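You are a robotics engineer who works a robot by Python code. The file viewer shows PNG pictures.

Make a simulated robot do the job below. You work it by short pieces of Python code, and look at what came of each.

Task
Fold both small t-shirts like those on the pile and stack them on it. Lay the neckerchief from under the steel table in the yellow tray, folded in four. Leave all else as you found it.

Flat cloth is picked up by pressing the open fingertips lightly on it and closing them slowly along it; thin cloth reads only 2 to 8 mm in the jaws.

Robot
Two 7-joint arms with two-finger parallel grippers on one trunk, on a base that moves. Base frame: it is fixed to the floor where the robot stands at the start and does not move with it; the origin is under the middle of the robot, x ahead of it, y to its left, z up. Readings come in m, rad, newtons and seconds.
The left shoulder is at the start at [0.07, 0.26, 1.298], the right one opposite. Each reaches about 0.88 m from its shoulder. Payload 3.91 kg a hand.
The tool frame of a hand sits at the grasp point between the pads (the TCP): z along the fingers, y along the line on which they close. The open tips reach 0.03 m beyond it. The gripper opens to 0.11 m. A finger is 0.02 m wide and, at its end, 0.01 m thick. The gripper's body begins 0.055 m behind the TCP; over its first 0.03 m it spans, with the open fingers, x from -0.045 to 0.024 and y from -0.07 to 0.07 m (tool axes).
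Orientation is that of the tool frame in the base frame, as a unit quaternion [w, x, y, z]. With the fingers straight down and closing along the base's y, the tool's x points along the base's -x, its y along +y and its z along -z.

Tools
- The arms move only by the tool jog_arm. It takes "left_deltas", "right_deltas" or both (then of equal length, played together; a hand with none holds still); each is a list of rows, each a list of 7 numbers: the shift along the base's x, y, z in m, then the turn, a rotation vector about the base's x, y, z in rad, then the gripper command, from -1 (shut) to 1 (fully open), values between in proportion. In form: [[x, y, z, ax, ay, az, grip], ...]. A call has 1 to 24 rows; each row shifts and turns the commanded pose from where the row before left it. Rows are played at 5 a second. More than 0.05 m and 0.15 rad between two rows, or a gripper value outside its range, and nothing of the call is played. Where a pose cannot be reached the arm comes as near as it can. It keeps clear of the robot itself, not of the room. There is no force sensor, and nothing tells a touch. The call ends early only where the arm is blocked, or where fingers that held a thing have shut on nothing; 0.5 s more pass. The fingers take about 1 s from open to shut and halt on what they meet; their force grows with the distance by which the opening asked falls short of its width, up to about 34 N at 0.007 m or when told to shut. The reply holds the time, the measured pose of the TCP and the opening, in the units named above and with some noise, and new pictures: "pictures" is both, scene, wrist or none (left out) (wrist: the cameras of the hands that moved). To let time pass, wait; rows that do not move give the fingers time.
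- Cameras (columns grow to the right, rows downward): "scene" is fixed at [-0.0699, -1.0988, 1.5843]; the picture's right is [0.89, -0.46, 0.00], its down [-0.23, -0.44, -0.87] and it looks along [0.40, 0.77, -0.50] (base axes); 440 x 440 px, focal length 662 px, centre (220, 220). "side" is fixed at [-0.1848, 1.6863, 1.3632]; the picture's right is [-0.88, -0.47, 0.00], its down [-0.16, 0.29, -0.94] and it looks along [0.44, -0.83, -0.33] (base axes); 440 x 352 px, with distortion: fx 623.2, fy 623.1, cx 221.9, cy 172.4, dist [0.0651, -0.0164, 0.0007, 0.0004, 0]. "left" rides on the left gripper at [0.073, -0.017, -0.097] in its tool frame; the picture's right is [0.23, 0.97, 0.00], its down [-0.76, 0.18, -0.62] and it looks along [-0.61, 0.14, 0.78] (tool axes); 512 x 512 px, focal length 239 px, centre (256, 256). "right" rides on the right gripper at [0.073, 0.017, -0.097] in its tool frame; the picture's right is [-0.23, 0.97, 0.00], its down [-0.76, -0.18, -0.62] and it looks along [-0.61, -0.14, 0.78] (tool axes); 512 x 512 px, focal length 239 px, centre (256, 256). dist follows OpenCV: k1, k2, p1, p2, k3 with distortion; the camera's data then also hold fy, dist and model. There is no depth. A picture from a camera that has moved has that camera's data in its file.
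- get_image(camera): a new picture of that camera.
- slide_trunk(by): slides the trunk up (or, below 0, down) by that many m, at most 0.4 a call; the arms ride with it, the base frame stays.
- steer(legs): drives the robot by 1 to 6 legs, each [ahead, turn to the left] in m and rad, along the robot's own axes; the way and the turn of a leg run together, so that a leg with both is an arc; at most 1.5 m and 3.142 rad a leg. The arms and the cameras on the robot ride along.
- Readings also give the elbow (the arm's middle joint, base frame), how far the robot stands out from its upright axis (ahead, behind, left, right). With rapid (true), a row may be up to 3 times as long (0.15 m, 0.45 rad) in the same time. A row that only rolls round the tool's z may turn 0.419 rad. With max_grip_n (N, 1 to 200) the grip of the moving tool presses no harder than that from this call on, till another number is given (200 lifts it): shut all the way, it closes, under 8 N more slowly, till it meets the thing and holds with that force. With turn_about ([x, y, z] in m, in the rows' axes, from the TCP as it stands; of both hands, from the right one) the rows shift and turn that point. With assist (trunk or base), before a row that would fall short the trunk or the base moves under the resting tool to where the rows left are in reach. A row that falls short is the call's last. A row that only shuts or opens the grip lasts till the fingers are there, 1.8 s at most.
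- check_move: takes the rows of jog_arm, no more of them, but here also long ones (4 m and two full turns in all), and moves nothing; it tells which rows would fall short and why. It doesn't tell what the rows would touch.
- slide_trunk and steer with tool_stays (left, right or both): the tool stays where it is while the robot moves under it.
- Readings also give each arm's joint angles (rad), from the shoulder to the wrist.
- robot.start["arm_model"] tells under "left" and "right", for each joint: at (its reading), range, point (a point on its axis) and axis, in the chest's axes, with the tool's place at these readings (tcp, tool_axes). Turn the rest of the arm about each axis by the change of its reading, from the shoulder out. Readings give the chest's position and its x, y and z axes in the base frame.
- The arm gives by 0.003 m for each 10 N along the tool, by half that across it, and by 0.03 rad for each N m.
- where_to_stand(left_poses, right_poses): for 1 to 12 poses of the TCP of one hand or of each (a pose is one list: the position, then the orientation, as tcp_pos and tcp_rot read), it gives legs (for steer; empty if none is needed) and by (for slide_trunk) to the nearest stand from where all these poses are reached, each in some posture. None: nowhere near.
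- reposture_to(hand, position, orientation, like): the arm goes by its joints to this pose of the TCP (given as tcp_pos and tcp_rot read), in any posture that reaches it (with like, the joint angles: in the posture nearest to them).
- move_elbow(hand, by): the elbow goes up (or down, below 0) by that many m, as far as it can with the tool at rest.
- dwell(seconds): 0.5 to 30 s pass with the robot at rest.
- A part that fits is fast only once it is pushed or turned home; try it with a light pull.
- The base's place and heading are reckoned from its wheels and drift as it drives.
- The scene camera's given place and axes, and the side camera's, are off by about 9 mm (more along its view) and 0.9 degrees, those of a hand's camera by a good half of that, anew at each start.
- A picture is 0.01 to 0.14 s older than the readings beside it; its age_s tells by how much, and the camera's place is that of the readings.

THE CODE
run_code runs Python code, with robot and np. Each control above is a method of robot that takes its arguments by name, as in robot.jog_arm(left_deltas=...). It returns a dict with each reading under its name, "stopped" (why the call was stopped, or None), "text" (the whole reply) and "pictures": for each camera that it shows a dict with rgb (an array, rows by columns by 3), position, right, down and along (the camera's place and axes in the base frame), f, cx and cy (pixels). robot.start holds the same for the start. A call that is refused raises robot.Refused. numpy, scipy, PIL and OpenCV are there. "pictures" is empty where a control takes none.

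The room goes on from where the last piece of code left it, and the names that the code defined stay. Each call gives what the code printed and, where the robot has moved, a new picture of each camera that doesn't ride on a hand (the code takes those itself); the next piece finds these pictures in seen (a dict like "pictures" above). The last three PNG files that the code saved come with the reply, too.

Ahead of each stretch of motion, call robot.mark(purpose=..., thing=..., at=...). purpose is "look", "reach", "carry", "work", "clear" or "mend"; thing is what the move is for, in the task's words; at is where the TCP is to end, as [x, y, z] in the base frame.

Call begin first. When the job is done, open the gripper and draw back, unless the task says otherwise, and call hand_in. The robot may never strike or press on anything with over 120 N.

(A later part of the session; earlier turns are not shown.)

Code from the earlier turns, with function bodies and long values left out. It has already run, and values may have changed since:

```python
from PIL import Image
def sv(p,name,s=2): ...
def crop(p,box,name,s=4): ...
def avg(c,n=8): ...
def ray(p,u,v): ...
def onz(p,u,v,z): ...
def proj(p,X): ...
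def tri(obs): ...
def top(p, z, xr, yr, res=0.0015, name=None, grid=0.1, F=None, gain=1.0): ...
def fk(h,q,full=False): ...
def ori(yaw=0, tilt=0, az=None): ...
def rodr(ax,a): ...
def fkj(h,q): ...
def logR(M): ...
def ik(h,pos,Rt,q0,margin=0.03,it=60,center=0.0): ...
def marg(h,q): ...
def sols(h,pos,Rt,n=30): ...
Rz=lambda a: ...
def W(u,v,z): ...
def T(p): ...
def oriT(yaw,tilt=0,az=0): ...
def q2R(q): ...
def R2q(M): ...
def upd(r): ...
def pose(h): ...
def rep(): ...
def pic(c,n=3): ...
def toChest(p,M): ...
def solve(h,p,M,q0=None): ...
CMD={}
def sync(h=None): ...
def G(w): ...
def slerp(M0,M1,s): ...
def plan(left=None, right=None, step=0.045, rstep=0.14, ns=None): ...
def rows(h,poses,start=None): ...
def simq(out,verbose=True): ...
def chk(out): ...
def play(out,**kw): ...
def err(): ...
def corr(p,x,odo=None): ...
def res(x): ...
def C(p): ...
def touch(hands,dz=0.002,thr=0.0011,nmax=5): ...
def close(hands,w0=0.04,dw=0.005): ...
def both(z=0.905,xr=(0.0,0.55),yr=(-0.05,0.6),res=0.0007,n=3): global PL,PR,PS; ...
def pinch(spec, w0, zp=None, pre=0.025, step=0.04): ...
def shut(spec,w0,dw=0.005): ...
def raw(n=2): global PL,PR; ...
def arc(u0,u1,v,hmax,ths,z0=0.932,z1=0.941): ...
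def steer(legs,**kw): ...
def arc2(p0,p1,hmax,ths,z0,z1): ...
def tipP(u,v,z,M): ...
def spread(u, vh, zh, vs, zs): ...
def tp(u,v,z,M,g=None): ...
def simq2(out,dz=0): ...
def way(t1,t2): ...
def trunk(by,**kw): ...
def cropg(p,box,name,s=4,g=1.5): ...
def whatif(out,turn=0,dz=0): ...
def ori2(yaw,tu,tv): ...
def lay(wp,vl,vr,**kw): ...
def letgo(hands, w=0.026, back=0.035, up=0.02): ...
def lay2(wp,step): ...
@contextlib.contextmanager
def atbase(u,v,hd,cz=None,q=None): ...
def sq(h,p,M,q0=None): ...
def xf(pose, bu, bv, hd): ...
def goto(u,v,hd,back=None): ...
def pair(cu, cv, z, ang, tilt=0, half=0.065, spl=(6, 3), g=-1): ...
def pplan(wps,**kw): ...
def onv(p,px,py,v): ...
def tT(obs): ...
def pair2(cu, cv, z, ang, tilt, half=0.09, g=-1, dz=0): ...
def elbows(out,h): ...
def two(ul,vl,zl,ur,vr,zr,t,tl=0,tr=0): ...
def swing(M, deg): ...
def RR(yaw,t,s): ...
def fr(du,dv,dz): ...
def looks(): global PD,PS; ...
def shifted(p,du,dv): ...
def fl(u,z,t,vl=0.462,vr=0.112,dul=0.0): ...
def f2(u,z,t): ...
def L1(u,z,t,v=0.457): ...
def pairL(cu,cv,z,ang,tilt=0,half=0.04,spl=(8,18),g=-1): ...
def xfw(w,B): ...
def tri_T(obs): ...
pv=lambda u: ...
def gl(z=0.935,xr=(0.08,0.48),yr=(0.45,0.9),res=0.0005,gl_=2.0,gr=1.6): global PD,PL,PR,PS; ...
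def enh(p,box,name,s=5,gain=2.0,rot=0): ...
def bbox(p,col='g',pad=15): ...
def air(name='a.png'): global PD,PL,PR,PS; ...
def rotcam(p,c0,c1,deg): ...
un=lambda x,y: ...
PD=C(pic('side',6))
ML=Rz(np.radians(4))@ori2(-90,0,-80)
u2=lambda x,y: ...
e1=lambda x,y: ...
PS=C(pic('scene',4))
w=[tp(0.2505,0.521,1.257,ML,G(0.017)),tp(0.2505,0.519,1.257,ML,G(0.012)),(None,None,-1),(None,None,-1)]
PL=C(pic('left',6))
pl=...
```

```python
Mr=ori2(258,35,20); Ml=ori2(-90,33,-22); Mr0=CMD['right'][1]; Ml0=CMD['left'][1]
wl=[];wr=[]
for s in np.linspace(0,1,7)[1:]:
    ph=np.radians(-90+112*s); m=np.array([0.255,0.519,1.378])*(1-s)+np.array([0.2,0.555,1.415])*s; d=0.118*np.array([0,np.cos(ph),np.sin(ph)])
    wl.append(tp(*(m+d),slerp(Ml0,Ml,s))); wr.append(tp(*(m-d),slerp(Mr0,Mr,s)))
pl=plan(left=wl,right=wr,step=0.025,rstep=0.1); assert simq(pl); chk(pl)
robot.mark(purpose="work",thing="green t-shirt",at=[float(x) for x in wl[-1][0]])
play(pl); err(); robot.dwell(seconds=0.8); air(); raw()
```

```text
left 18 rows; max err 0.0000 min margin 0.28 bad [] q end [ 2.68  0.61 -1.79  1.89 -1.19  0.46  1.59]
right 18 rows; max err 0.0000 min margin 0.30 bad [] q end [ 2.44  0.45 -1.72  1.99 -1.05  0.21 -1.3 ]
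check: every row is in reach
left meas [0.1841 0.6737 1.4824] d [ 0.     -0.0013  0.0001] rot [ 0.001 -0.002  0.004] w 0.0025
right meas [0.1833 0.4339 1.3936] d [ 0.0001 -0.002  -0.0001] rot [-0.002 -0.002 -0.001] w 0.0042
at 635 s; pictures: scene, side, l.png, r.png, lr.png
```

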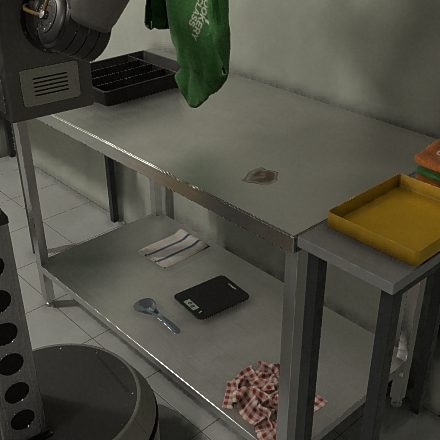

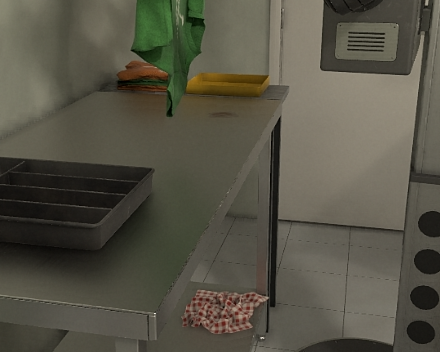

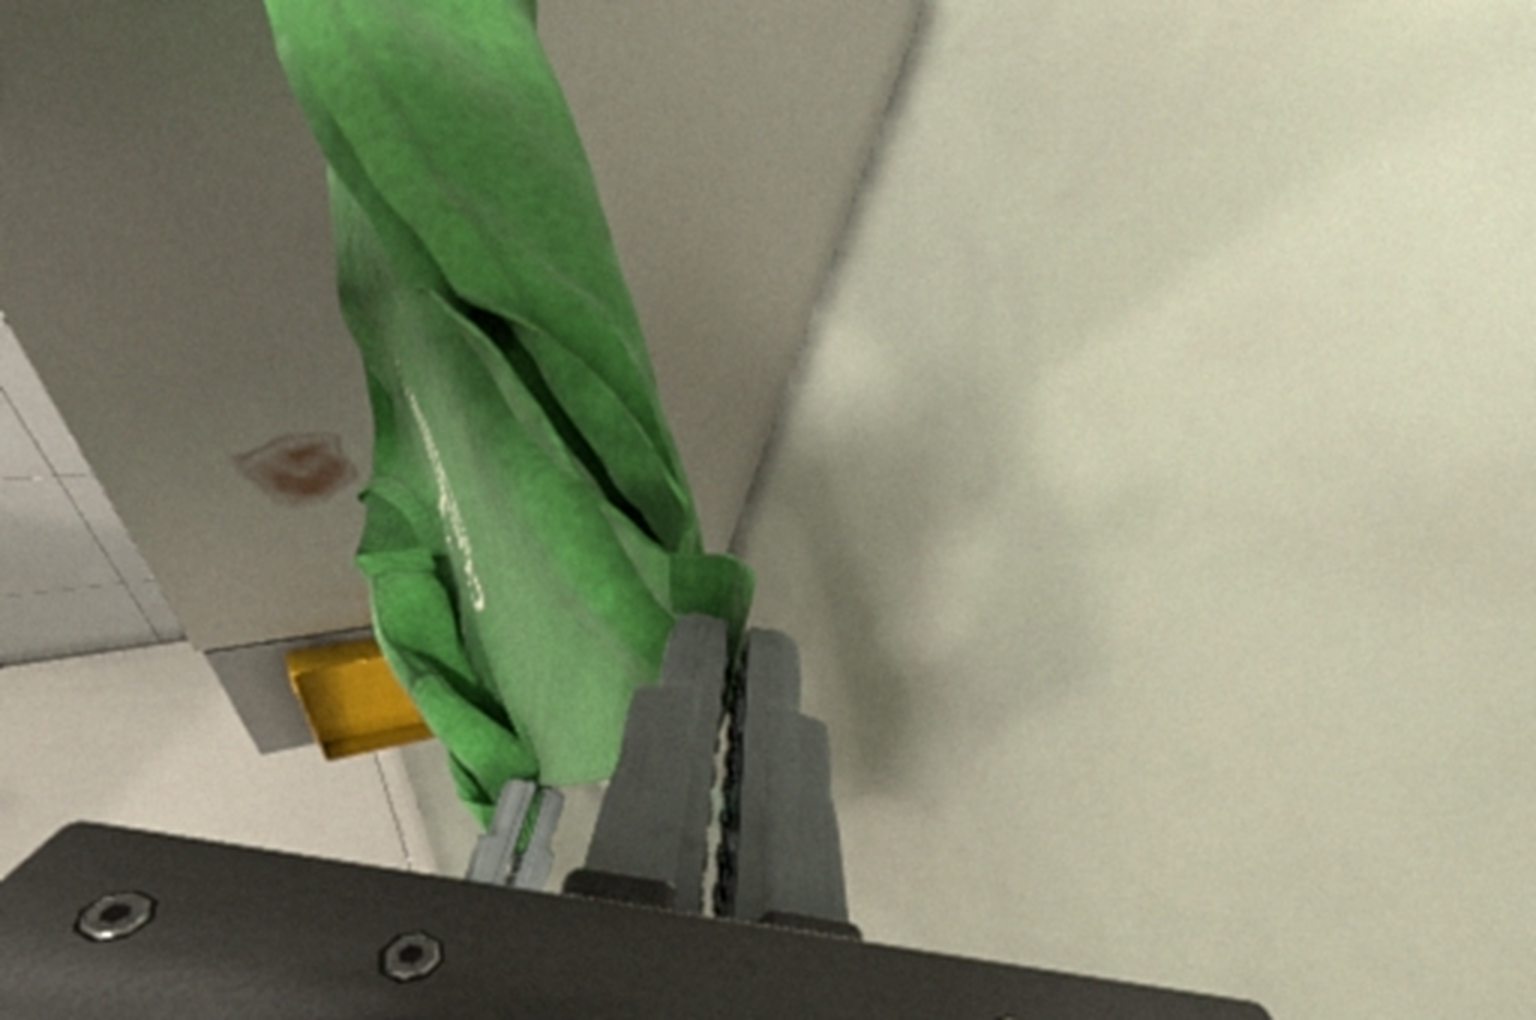

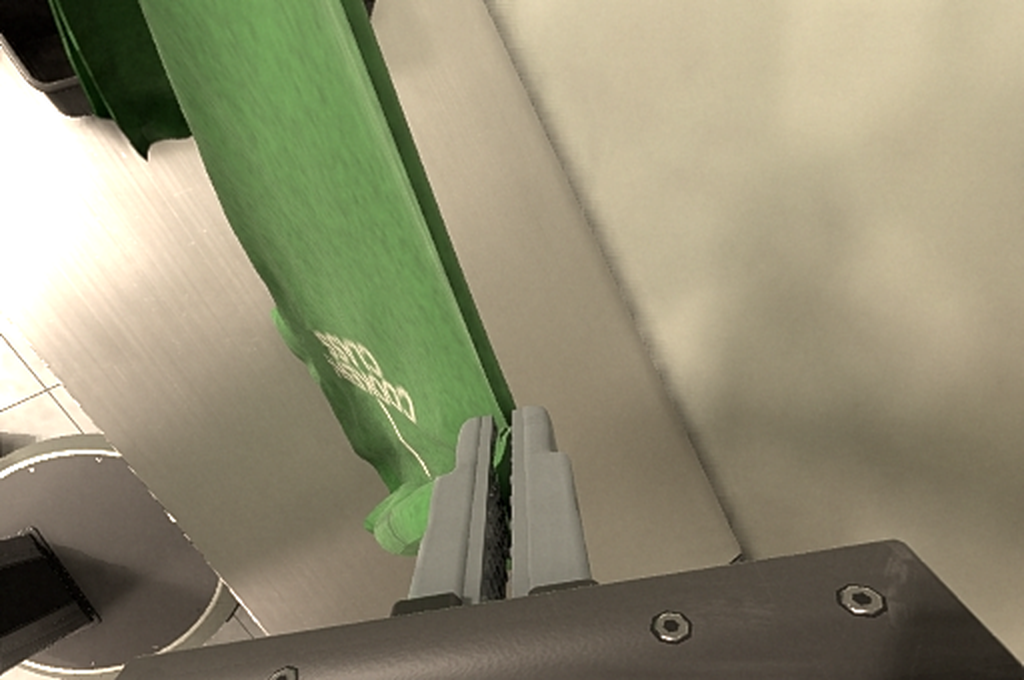

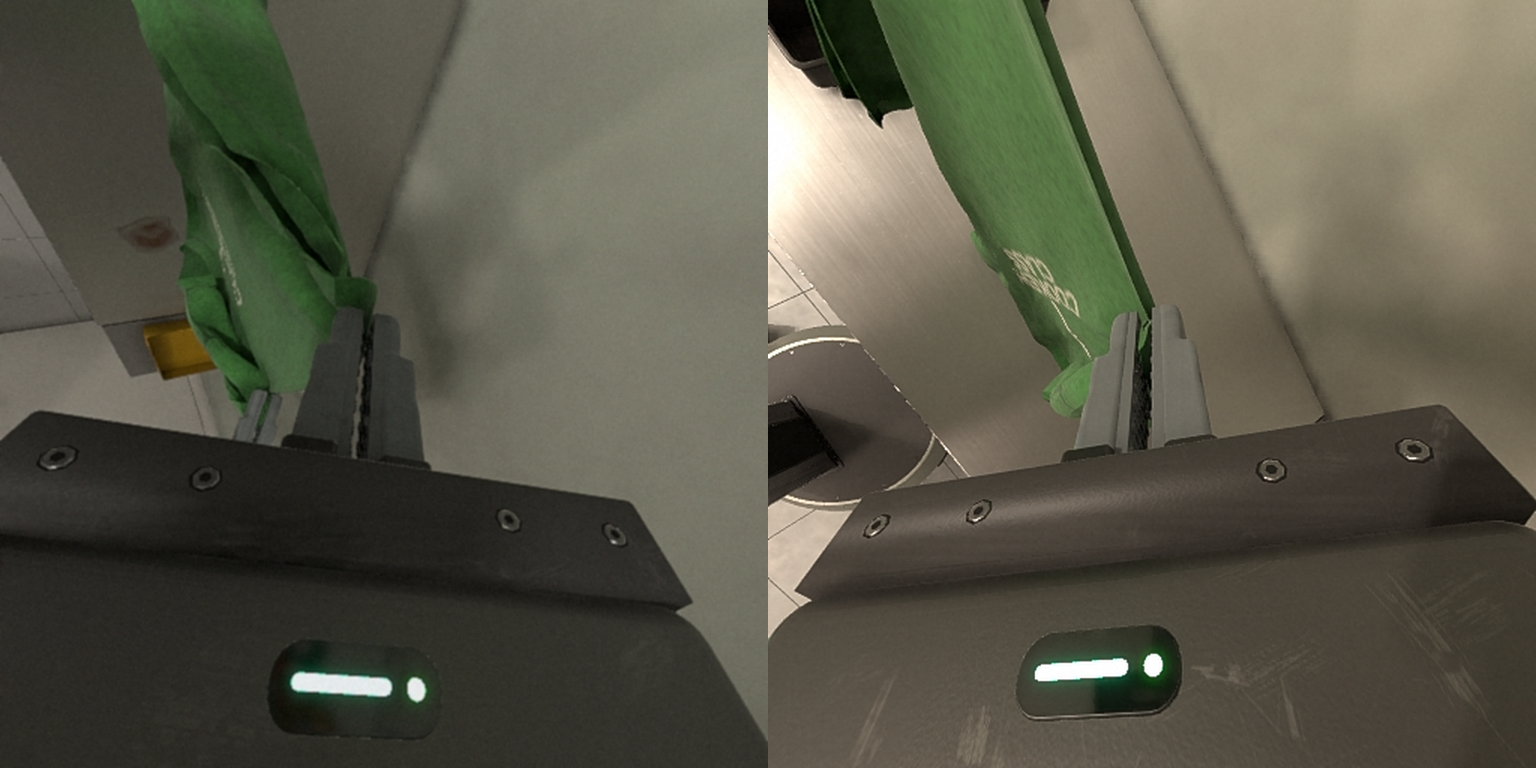

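```python
Image.open('sd.png').save('sd2.png')
print('low cuff',tT([(PS,193,107),(PD,169,116)]))
print('hem',tT([(PS,145,20),(PD,132,50)]))
```

```text
low cuff (array([0.212, 0.549, 0.969]), [0.0024, 0.0024])
hem (array([0.222, 0.754, 1.16 ]), [0.0031, 0.0031])
at 635 s; pictures: sd2.png
```

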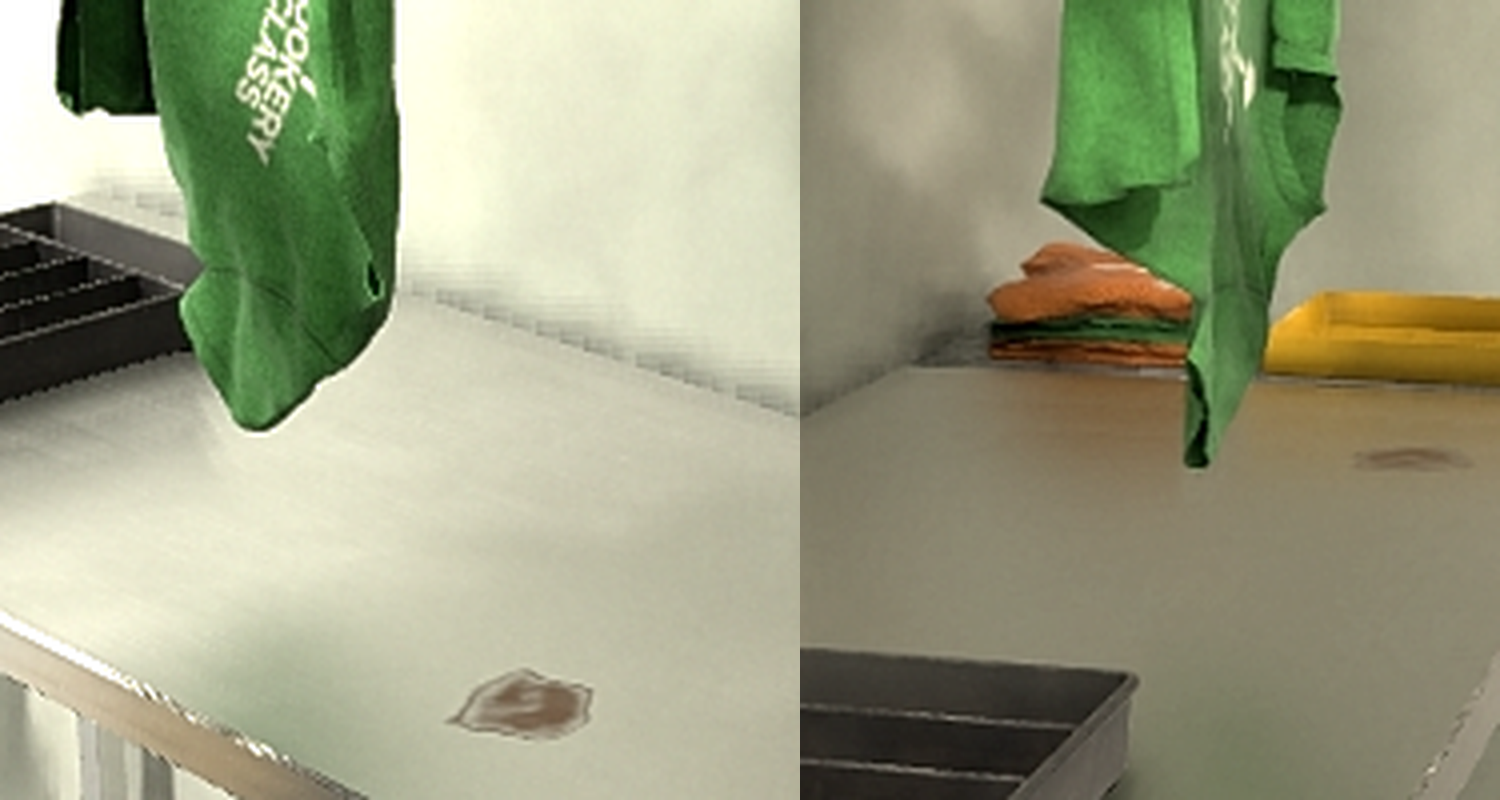

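```python
th=np.radians(38); d=np.array([np.cos(th),np.sin(th)]); uc,vn=0.24,0.36
Cp=np.array([0.19,-0.19]); Hp=np.array([0.155,-0.423]); Fp=np.array([-0.24,-0.12])
flat=lambda p:np.array([uc+p[0],vn-p[1]]); hh=lambda p:d@flat(p)
def lay(p,s,al,z0=0.905):
    l=max(0,hh(p)-s); al=np.radians(al); xy=flat(p)-d*l*(1-np.cos(al)); return (xy[0],xy[1],z0+l*np.sin(al))
s0=hh(Fp); print(hh(Cp)-s0,hh(Hp)-s0)
steps=[(-0.03,90),(0.02,88),(0.08,78),(0.15,70),(0.22,64),(0.29,58),(0.34,50)]
for ds,al in steps: print(np.round(lay(Cp,s0+ds,al),3),np.round(lay(Hp,s0+ds,al),3))
def mk(tl,tr,yl=-55,yr=295):
    wl=[];wr=[]
    for i,(ds,al) in enumerate(steps):
        s=i/(len(steps)-1)
        wl.append(tp(*lay(Hp,s0+ds,al),ori2(yl,*(np.array(tl[0])*(1-s)+np.array(tl[1])*s))))
        wr.append(tp(*lay(Cp,s0+ds,al),ori2(yr,*(np.array(tr[0])*(1-s)+np.array(tr[1])*s))))
    return wl,wr
for tl,tr in[(((25,-25),(15,0)),((20,15),(22,15))),(((20,-35),(15,-5)),((15,20),(22,15))),(((10,-35),(15,-5)),((15,25),(22,20)))]:
    wl,wr=mk(tl,tr); pl=plan(left=wl,right=wr,step=0.03,rstep=0.1); simq(pl); chk(pl)
```

```text
0.38194092732368656 0.4978096746983296
[0.105 0.296 1.317] [-0.021  0.458  1.433]
[0.155 0.335 1.267] [0.032 0.499 1.383]
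[0.242 0.403 1.2  ] [0.134 0.579 1.314]
[0.31  0.456 1.123] [0.215 0.642 1.232]
[0.358 0.494 1.051] [0.272 0.687 1.155]
[0.396 0.523 0.983] [0.318 0.723 1.081]
[0.418 0.541 0.937] [0.351 0.748 1.026]
left 34 rows; max err 0.0005 min margin 0.02 bad [] q end [ 1.82  0.49 -2.04  1.53 -1.11 -0.01  1.75]
right 34 rows; max err 0.0000 min margin 0.17 bad [] q end [ 1.5  -0.23 -2.17  0.6  -0.69  0.27 -2.58]
check: every row is in reach
left 34 rows; max err 0.0134 min margin 0.02 bad [9, 10, 11] q end [ 1.78  0.56 -1.97  1.54 -1.08 -0.    1.7 ]
right 34 rows; max err 0.0000 min margin 0.17 bad [] q end [ 1.5  -0.23 -2.17  0.6  -0.69  0.28 -2.57]
check: left hand would fall short: row 5, 6 (row 5: joint 7 at its end (1 is at the shoulder); short by 0.014 m and 0.035 rad; another posture of the arm reaches the last pose; with assist the robot looks for a place from which the rows are in reach)
left 34 rows; max err 0.0029 min margin 0.02 bad [9] q end [ 1.78  0.56 -1.98  1.54 -1.08 -0.    1.7 ]
right 34 rows; max err 0.0000 min margin 0.24 bad [] q end [ 1.49 -0.16 -2.11  0.67 -0.63  0.26 -2.59]
check: every row is in reach
at 635 s; pictures: scene, side
```

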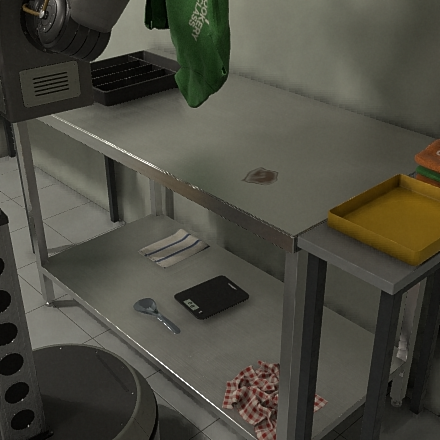

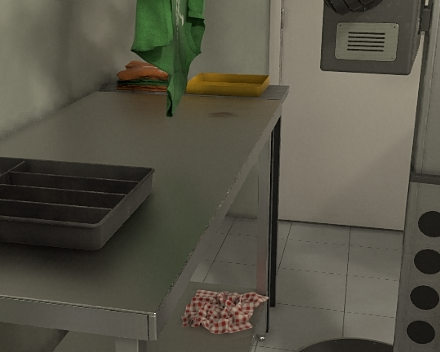

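```python
wl,wr=mk(((27,-22),(15,0)),((20,15),(22,18)),yl=-60,yr=298)
a=lay(Hp,s0+0.03,90); b=lay(Cp,s0+0.03,90)
st=dict(left=[tp(a[0],a[1],a[2]+0.055,wl[0][1])],right=[tp(b[0],b[1],b[2]+0.055,wr[0][1])])
pl=plan(**st,step=0.025,rstep=0.08); assert simq(pl); chk(pl)
robot.mark(purpose="work",thing="green t-shirt",at=[float(x) for x in st['left'][0][0]])
play(pl); err(); robot.dwell(seconds=0.6); air(); Image.open('sd.png').save('sd2.png'); raw()
```

```text
left 10 rows; max err 0.0000 min margin 0.20 bad [] q end [ 2.72  0.22 -1.43  2.05 -1.15  0.53  2.81]
right 10 rows; max err 0.0000 min margin 0.35 bad [] q end [ 2.46  0.67 -1.85  2.07 -1.12  0.46 -2.18]
check: every row is in reach
left meas [0.0141 0.505  1.4521] d [ 0.001  -0.0008 -0.0003] rot [-0.001  0.003 -0.   ] w 0.0025
right meas [0.1425 0.3241 1.3392] d [-0.     -0.0017  0.0001] rot [0.004 0.002 0.001] w 0.0042
at 640 s; pictures: scene, side, r.png, sd2.png, lr.png
```

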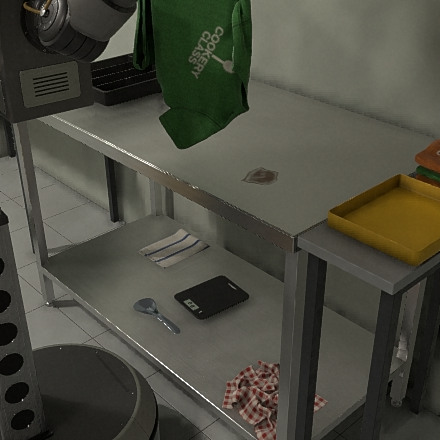

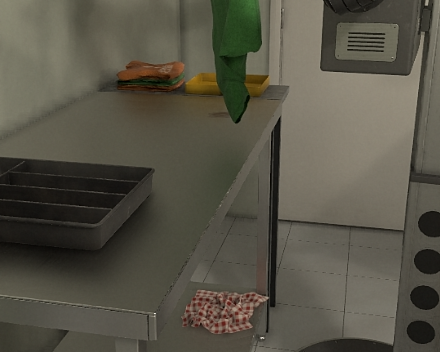

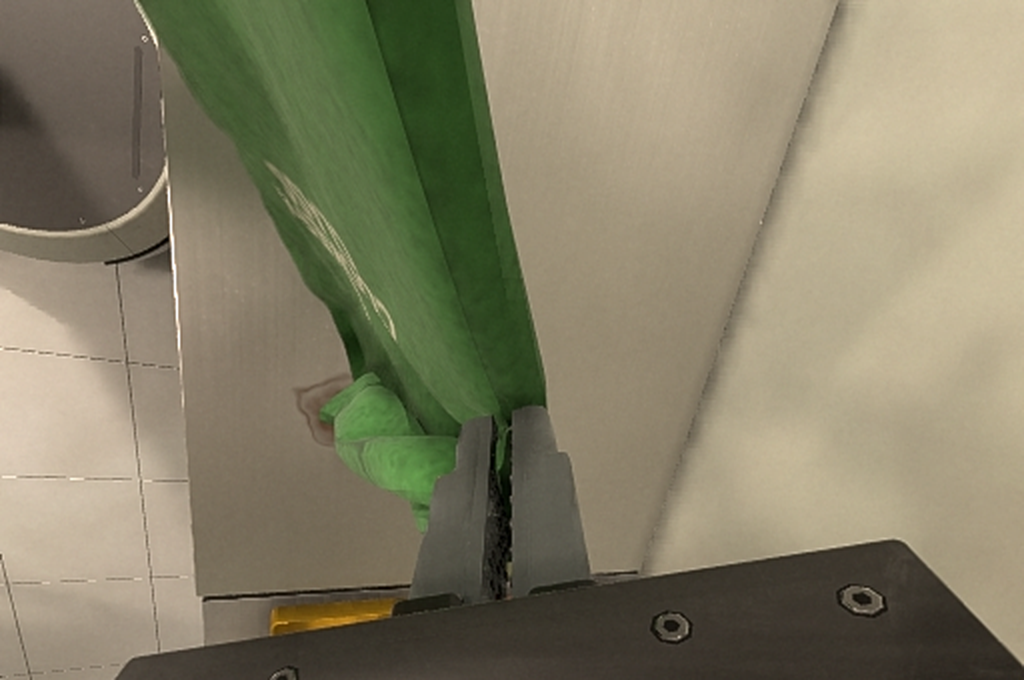

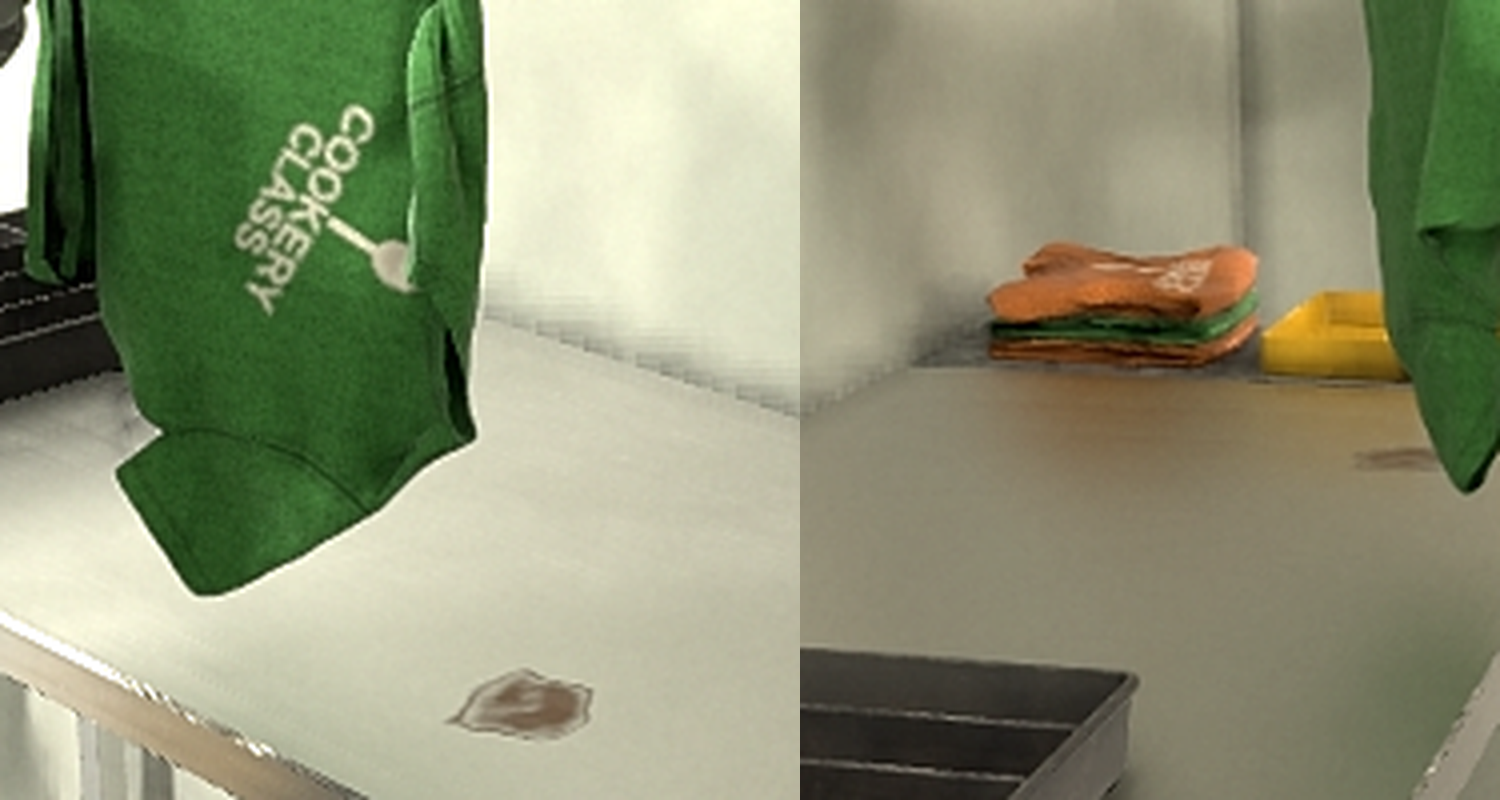

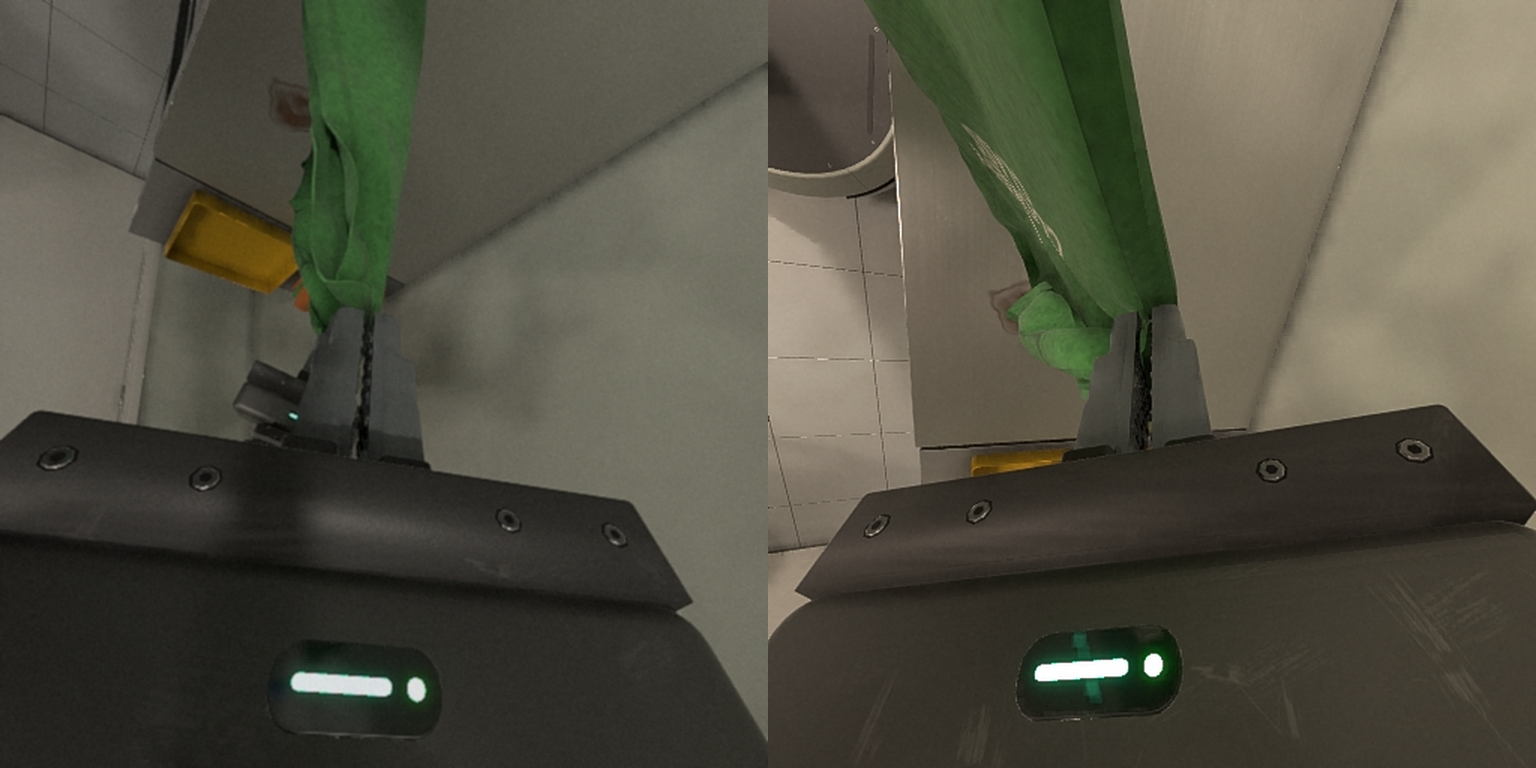

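```python
print('low',tT([(PS,181.5,149),(PD,237,123)]))
steps=[(0.04,89),(0.09,80),(0.16,71),(0.22,64)]
wl=[];wr=[]
for i,(ds,al) in enumerate(steps):
    s=(i+1)/6.5
    wl.append(tp(*lay(Hp,s0+ds,al),ori2(-60,27-12*s,-22+22*s))); wr.append(tp(*lay(Cp,s0+ds,al),ori2(298+20*s,20+2*s,15+3*s)))
pl=plan(left=wl,right=wr,step=0.025,rstep=0.1); assert simq(pl); chk(pl)
robot.mark(purpose="work",thing="green t-shirt",at=[float(x) for x in wl[-1][0]])
play(pl); err(); air(); Image.open('sd.png').save('sd2.png'); raw()
```

```text
low (array([0.066, 0.426, 0.93 ]), [0.0002, 0.0002])
left 19 rows; max err 0.0000 min margin 0.13 bad [] q end [ 2.13  0.53 -2.    1.96 -1.1   0.06  2.04]
right 19 rows; max err 0.0000 min margin 0.36 bad [] q end [ 1.79  0.11 -2.01  1.31 -0.79  0.09 -2.64]
check: every row is in reach
left meas [0.2635 0.6905 1.1824] d [ 0.0015 -0.0008 -0.0002] rot [-0.001 -0.     0.002] w 0.0025
right meas [0.3488 0.4848 1.0764] d [ 0.0012 -0.0007 -0.0009] rot [-0.005 -0.    -0.001] w 0.0042
at 647 s; pictures: scene, side, r.png, sd2.png, lr.png
```

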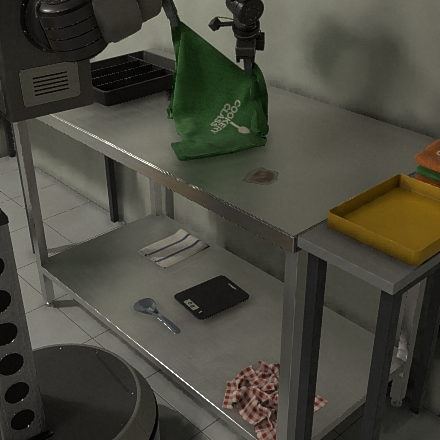

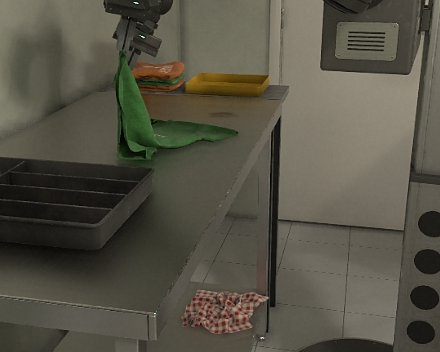

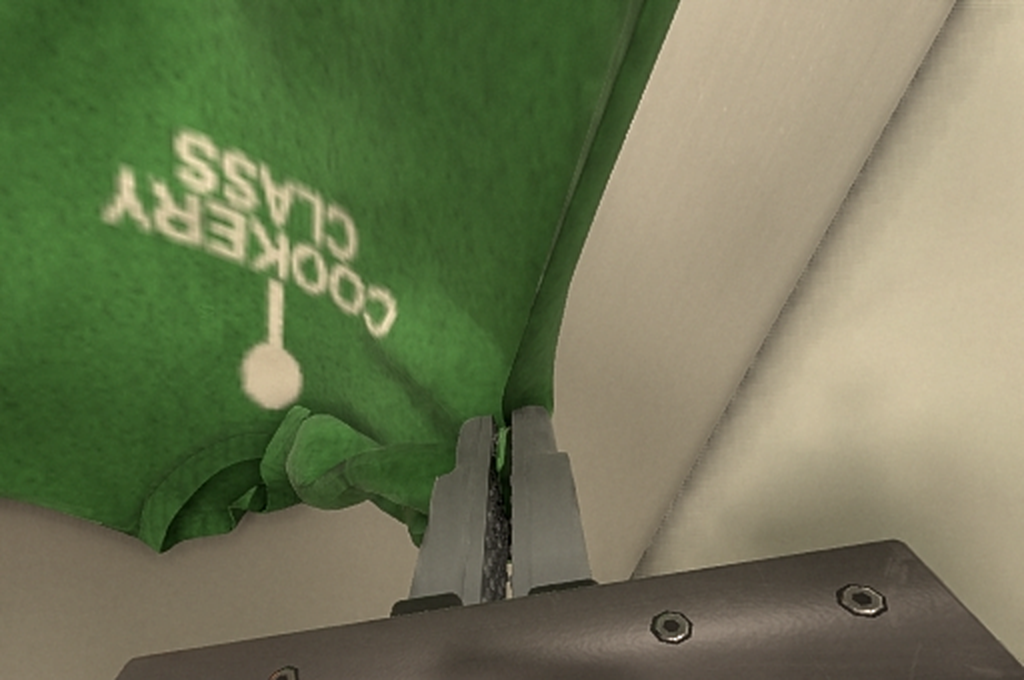

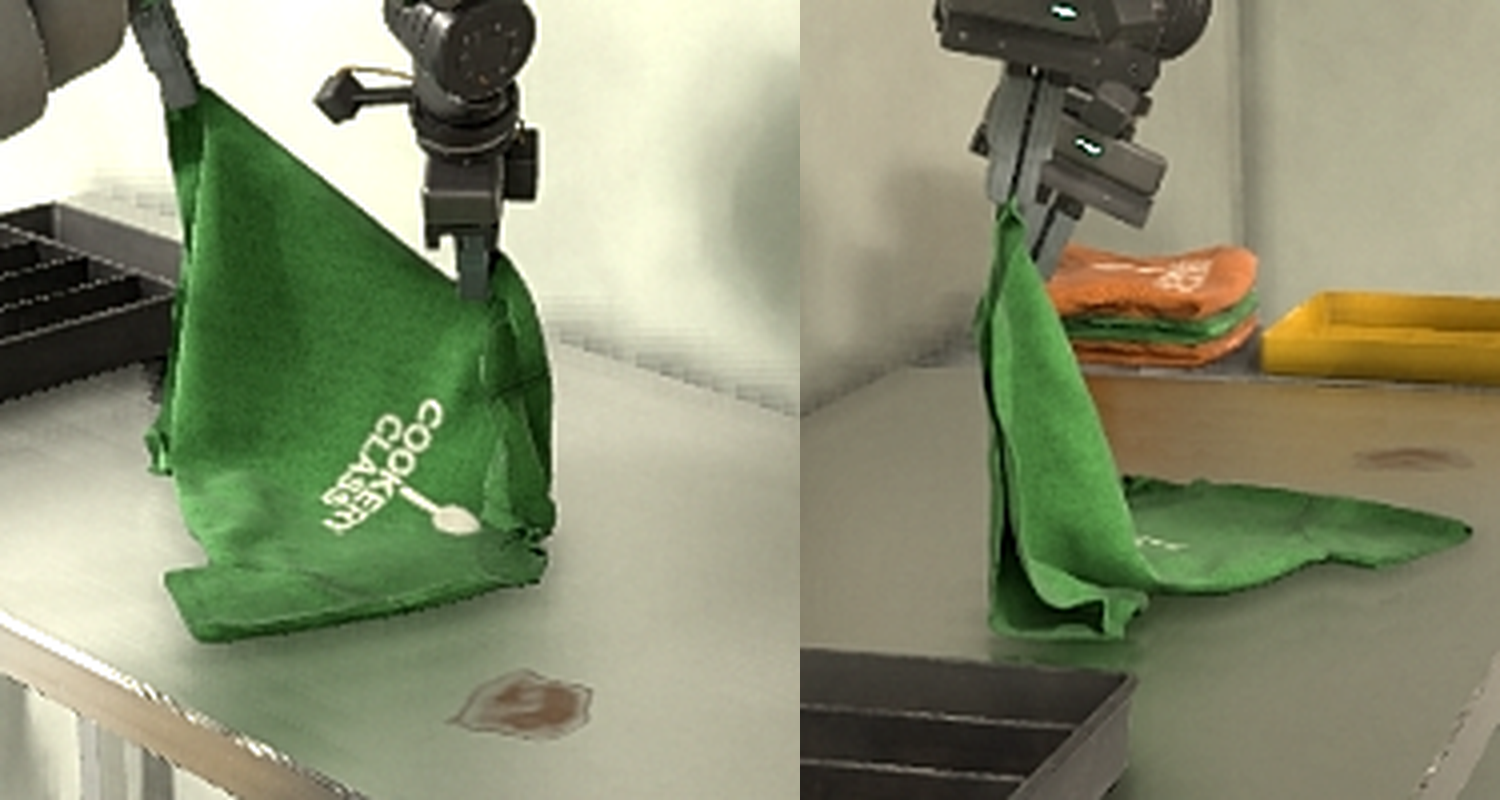

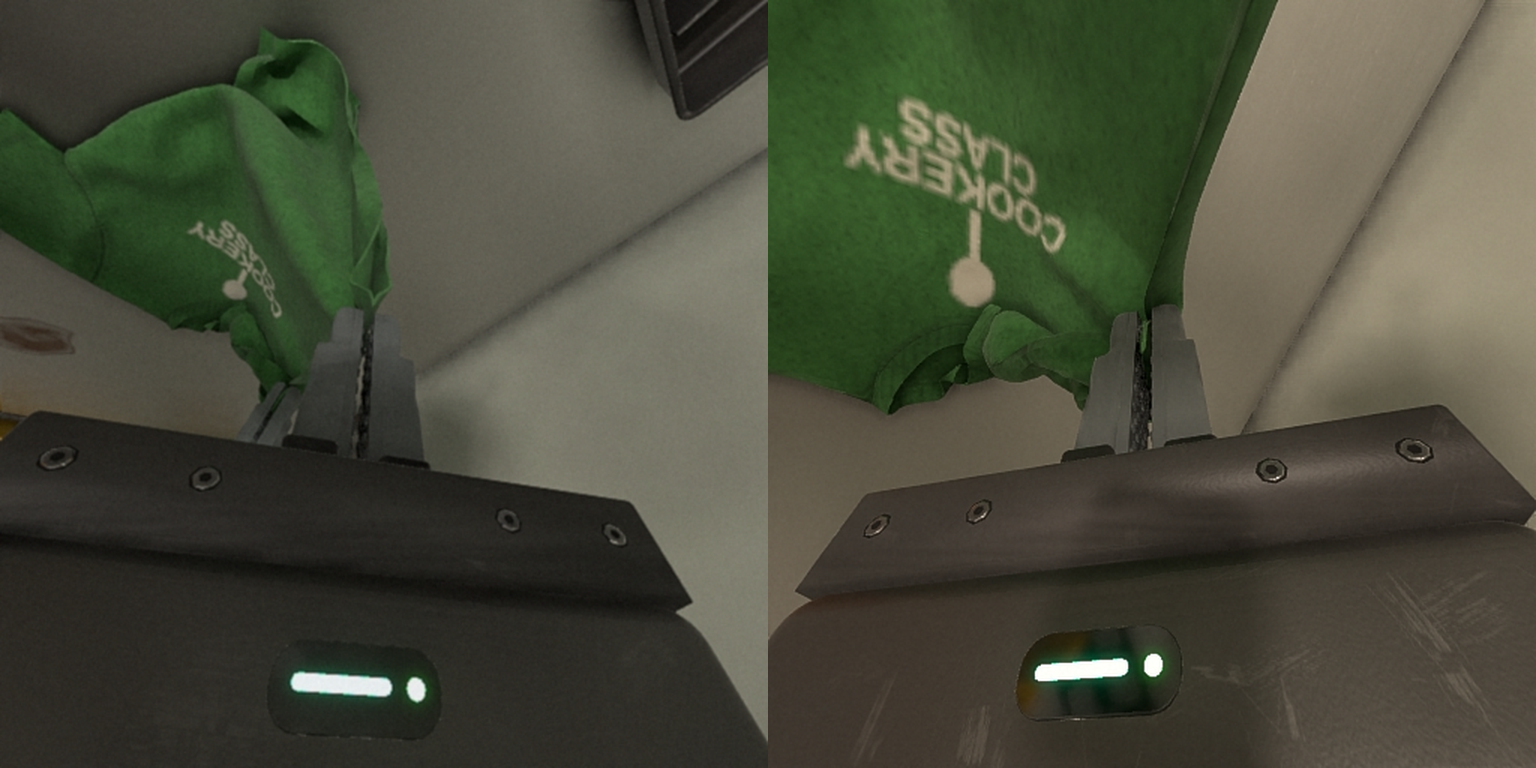

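```python
both(0.907,(-0.02,0.55),(0.22,0.9),0.0007)
```

```text
at 647 s; pictures: l.png, r.png, s.png
```

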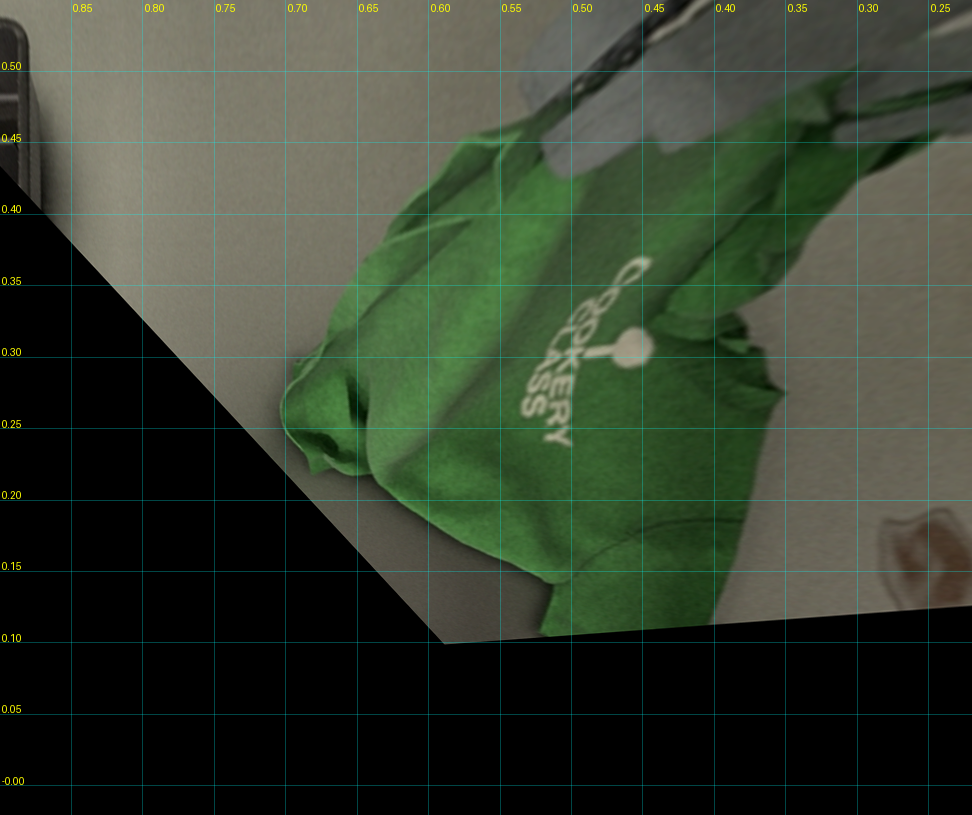

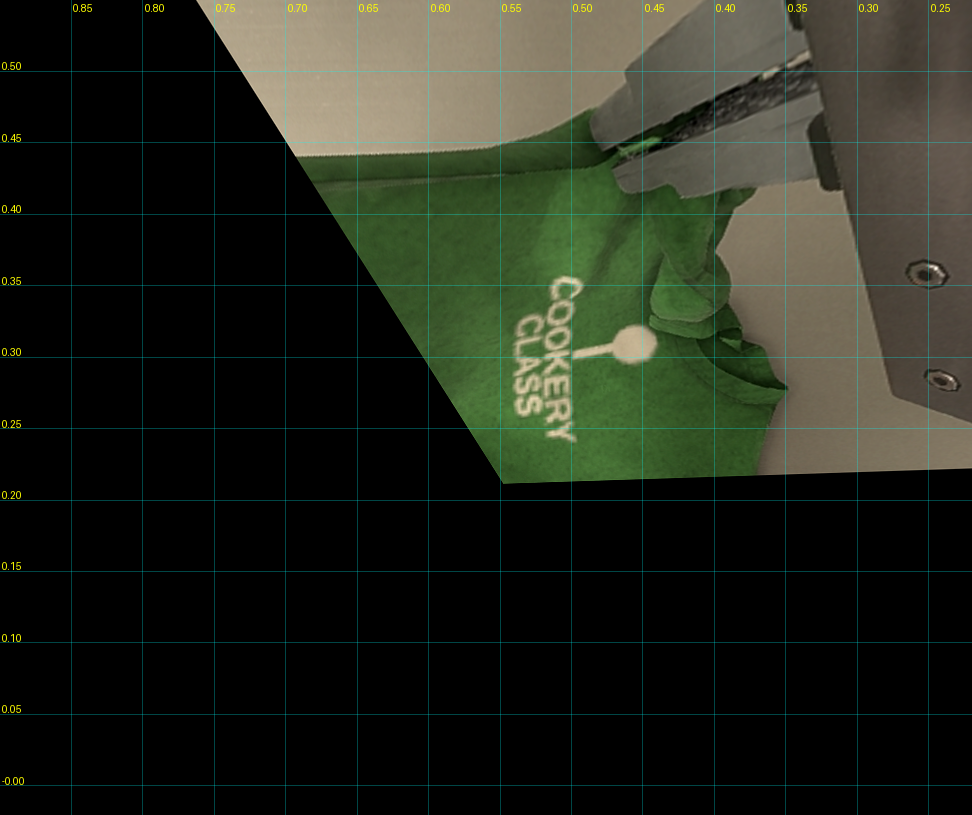

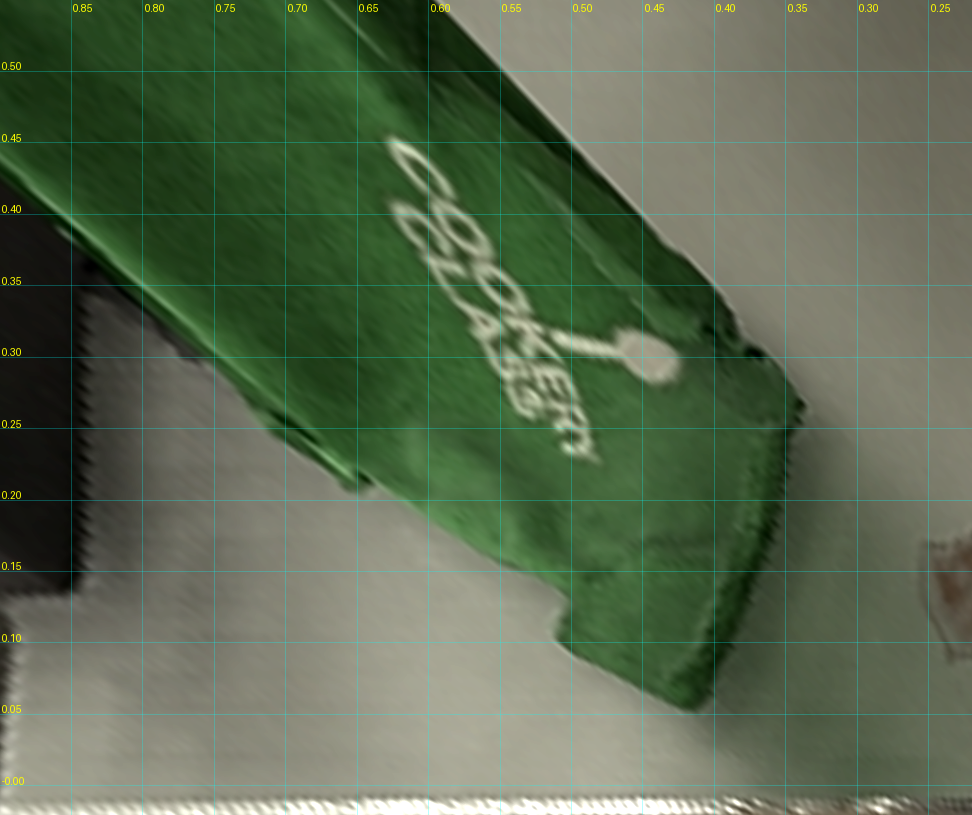

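```python
Mr=ori2(300,32,12)
pl=plan(left=[tp(0.335,0.728,1.055,ori2(-65,18,0))],right=[tp(0.435,0.52,0.975,Mr)],step=0.025); assert simq(pl)
robot.mark(purpose="work",thing="green t-shirt",at=[float(x) for x in tp(0.435,0.52,0.975,Mr)[0]])
play(pl)
robot.mark(purpose="clear",thing="green t-shirt",at=[float(x) for x in W(0.36,0.47,1.08)])
pl=plan(right=[(None,None,G(0.04)),(None,None,None),tp(0.385,0.49,1.05,ori2(270,22,8))],ns=[1,1,3]); assert simq(pl); play(pl)
wl=[tp(0.35,0.76,1.02,ori2(-70,18,3)),tp(0.37,0.785,0.975,ori2(-75,20,5)),tp(0.39,0.80,0.935,ori2(-80,22,5))]
wr=[tp(0.33,0.45,1.05,ori2(210,10,0)),tp(0.28,0.41,1.035,ori2(150,3,0)),(W(0.247,0.392,1.03),oriT(100),G(0.038))]
pl=plan(left=wl,right=wr,step=0.03,rstep=0.145); assert simq(pl); chk(pl)
robot.mark(purpose="reach",thing="green t-shirt",at=[float(x) for x in W(0.247,0.392,0.93)])
play(pl); err(); both(0.907,(-0.02,0.58),(0.22,0.9),0.0007)
```

```text
left 5 rows; max err 0.0000 min margin 0.35 bad [] q end [ 1.9   0.47 -2.06  1.66 -1.11 -0.04  1.71]
right 5 rows; max err 0.0000 min margin 0.30 bad [] q end [ 1.56 -0.11 -2.05  0.87 -0.7  -0.05 -2.67]
right 6 rows; max err 0.0000 min margin 0.29 bad [] q end [ 1.72 -0.02 -1.9   1.04 -1.03  0.05 -2.11]
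left 23 rows; max err 0.0000 min margin 0.34 bad [] q end [ 1.53  0.55 -1.87  1.35 -1.07 -0.32  1.06]
right 23 rows; max err 0.0000 min margin 0.34 bad [] q end [ 1.81  0.14 -2.1   1.45 -1.1   0.29  1.04]
check: every row is in reach
left meas [0.3802 0.7966 0.9614] d [ 0.0014 -0.0008 -0.0013] rot [0.002 0.003 0.   ] w 0.0025
right meas [0.2481 0.3917 1.029 ] d [ 0.0011 -0.0003 -0.001 ] rot [ 0.005  0.004 -0.   ] w 0.0372
at 657 s; pictures: scene, side, l.png, r.png, s.png
```

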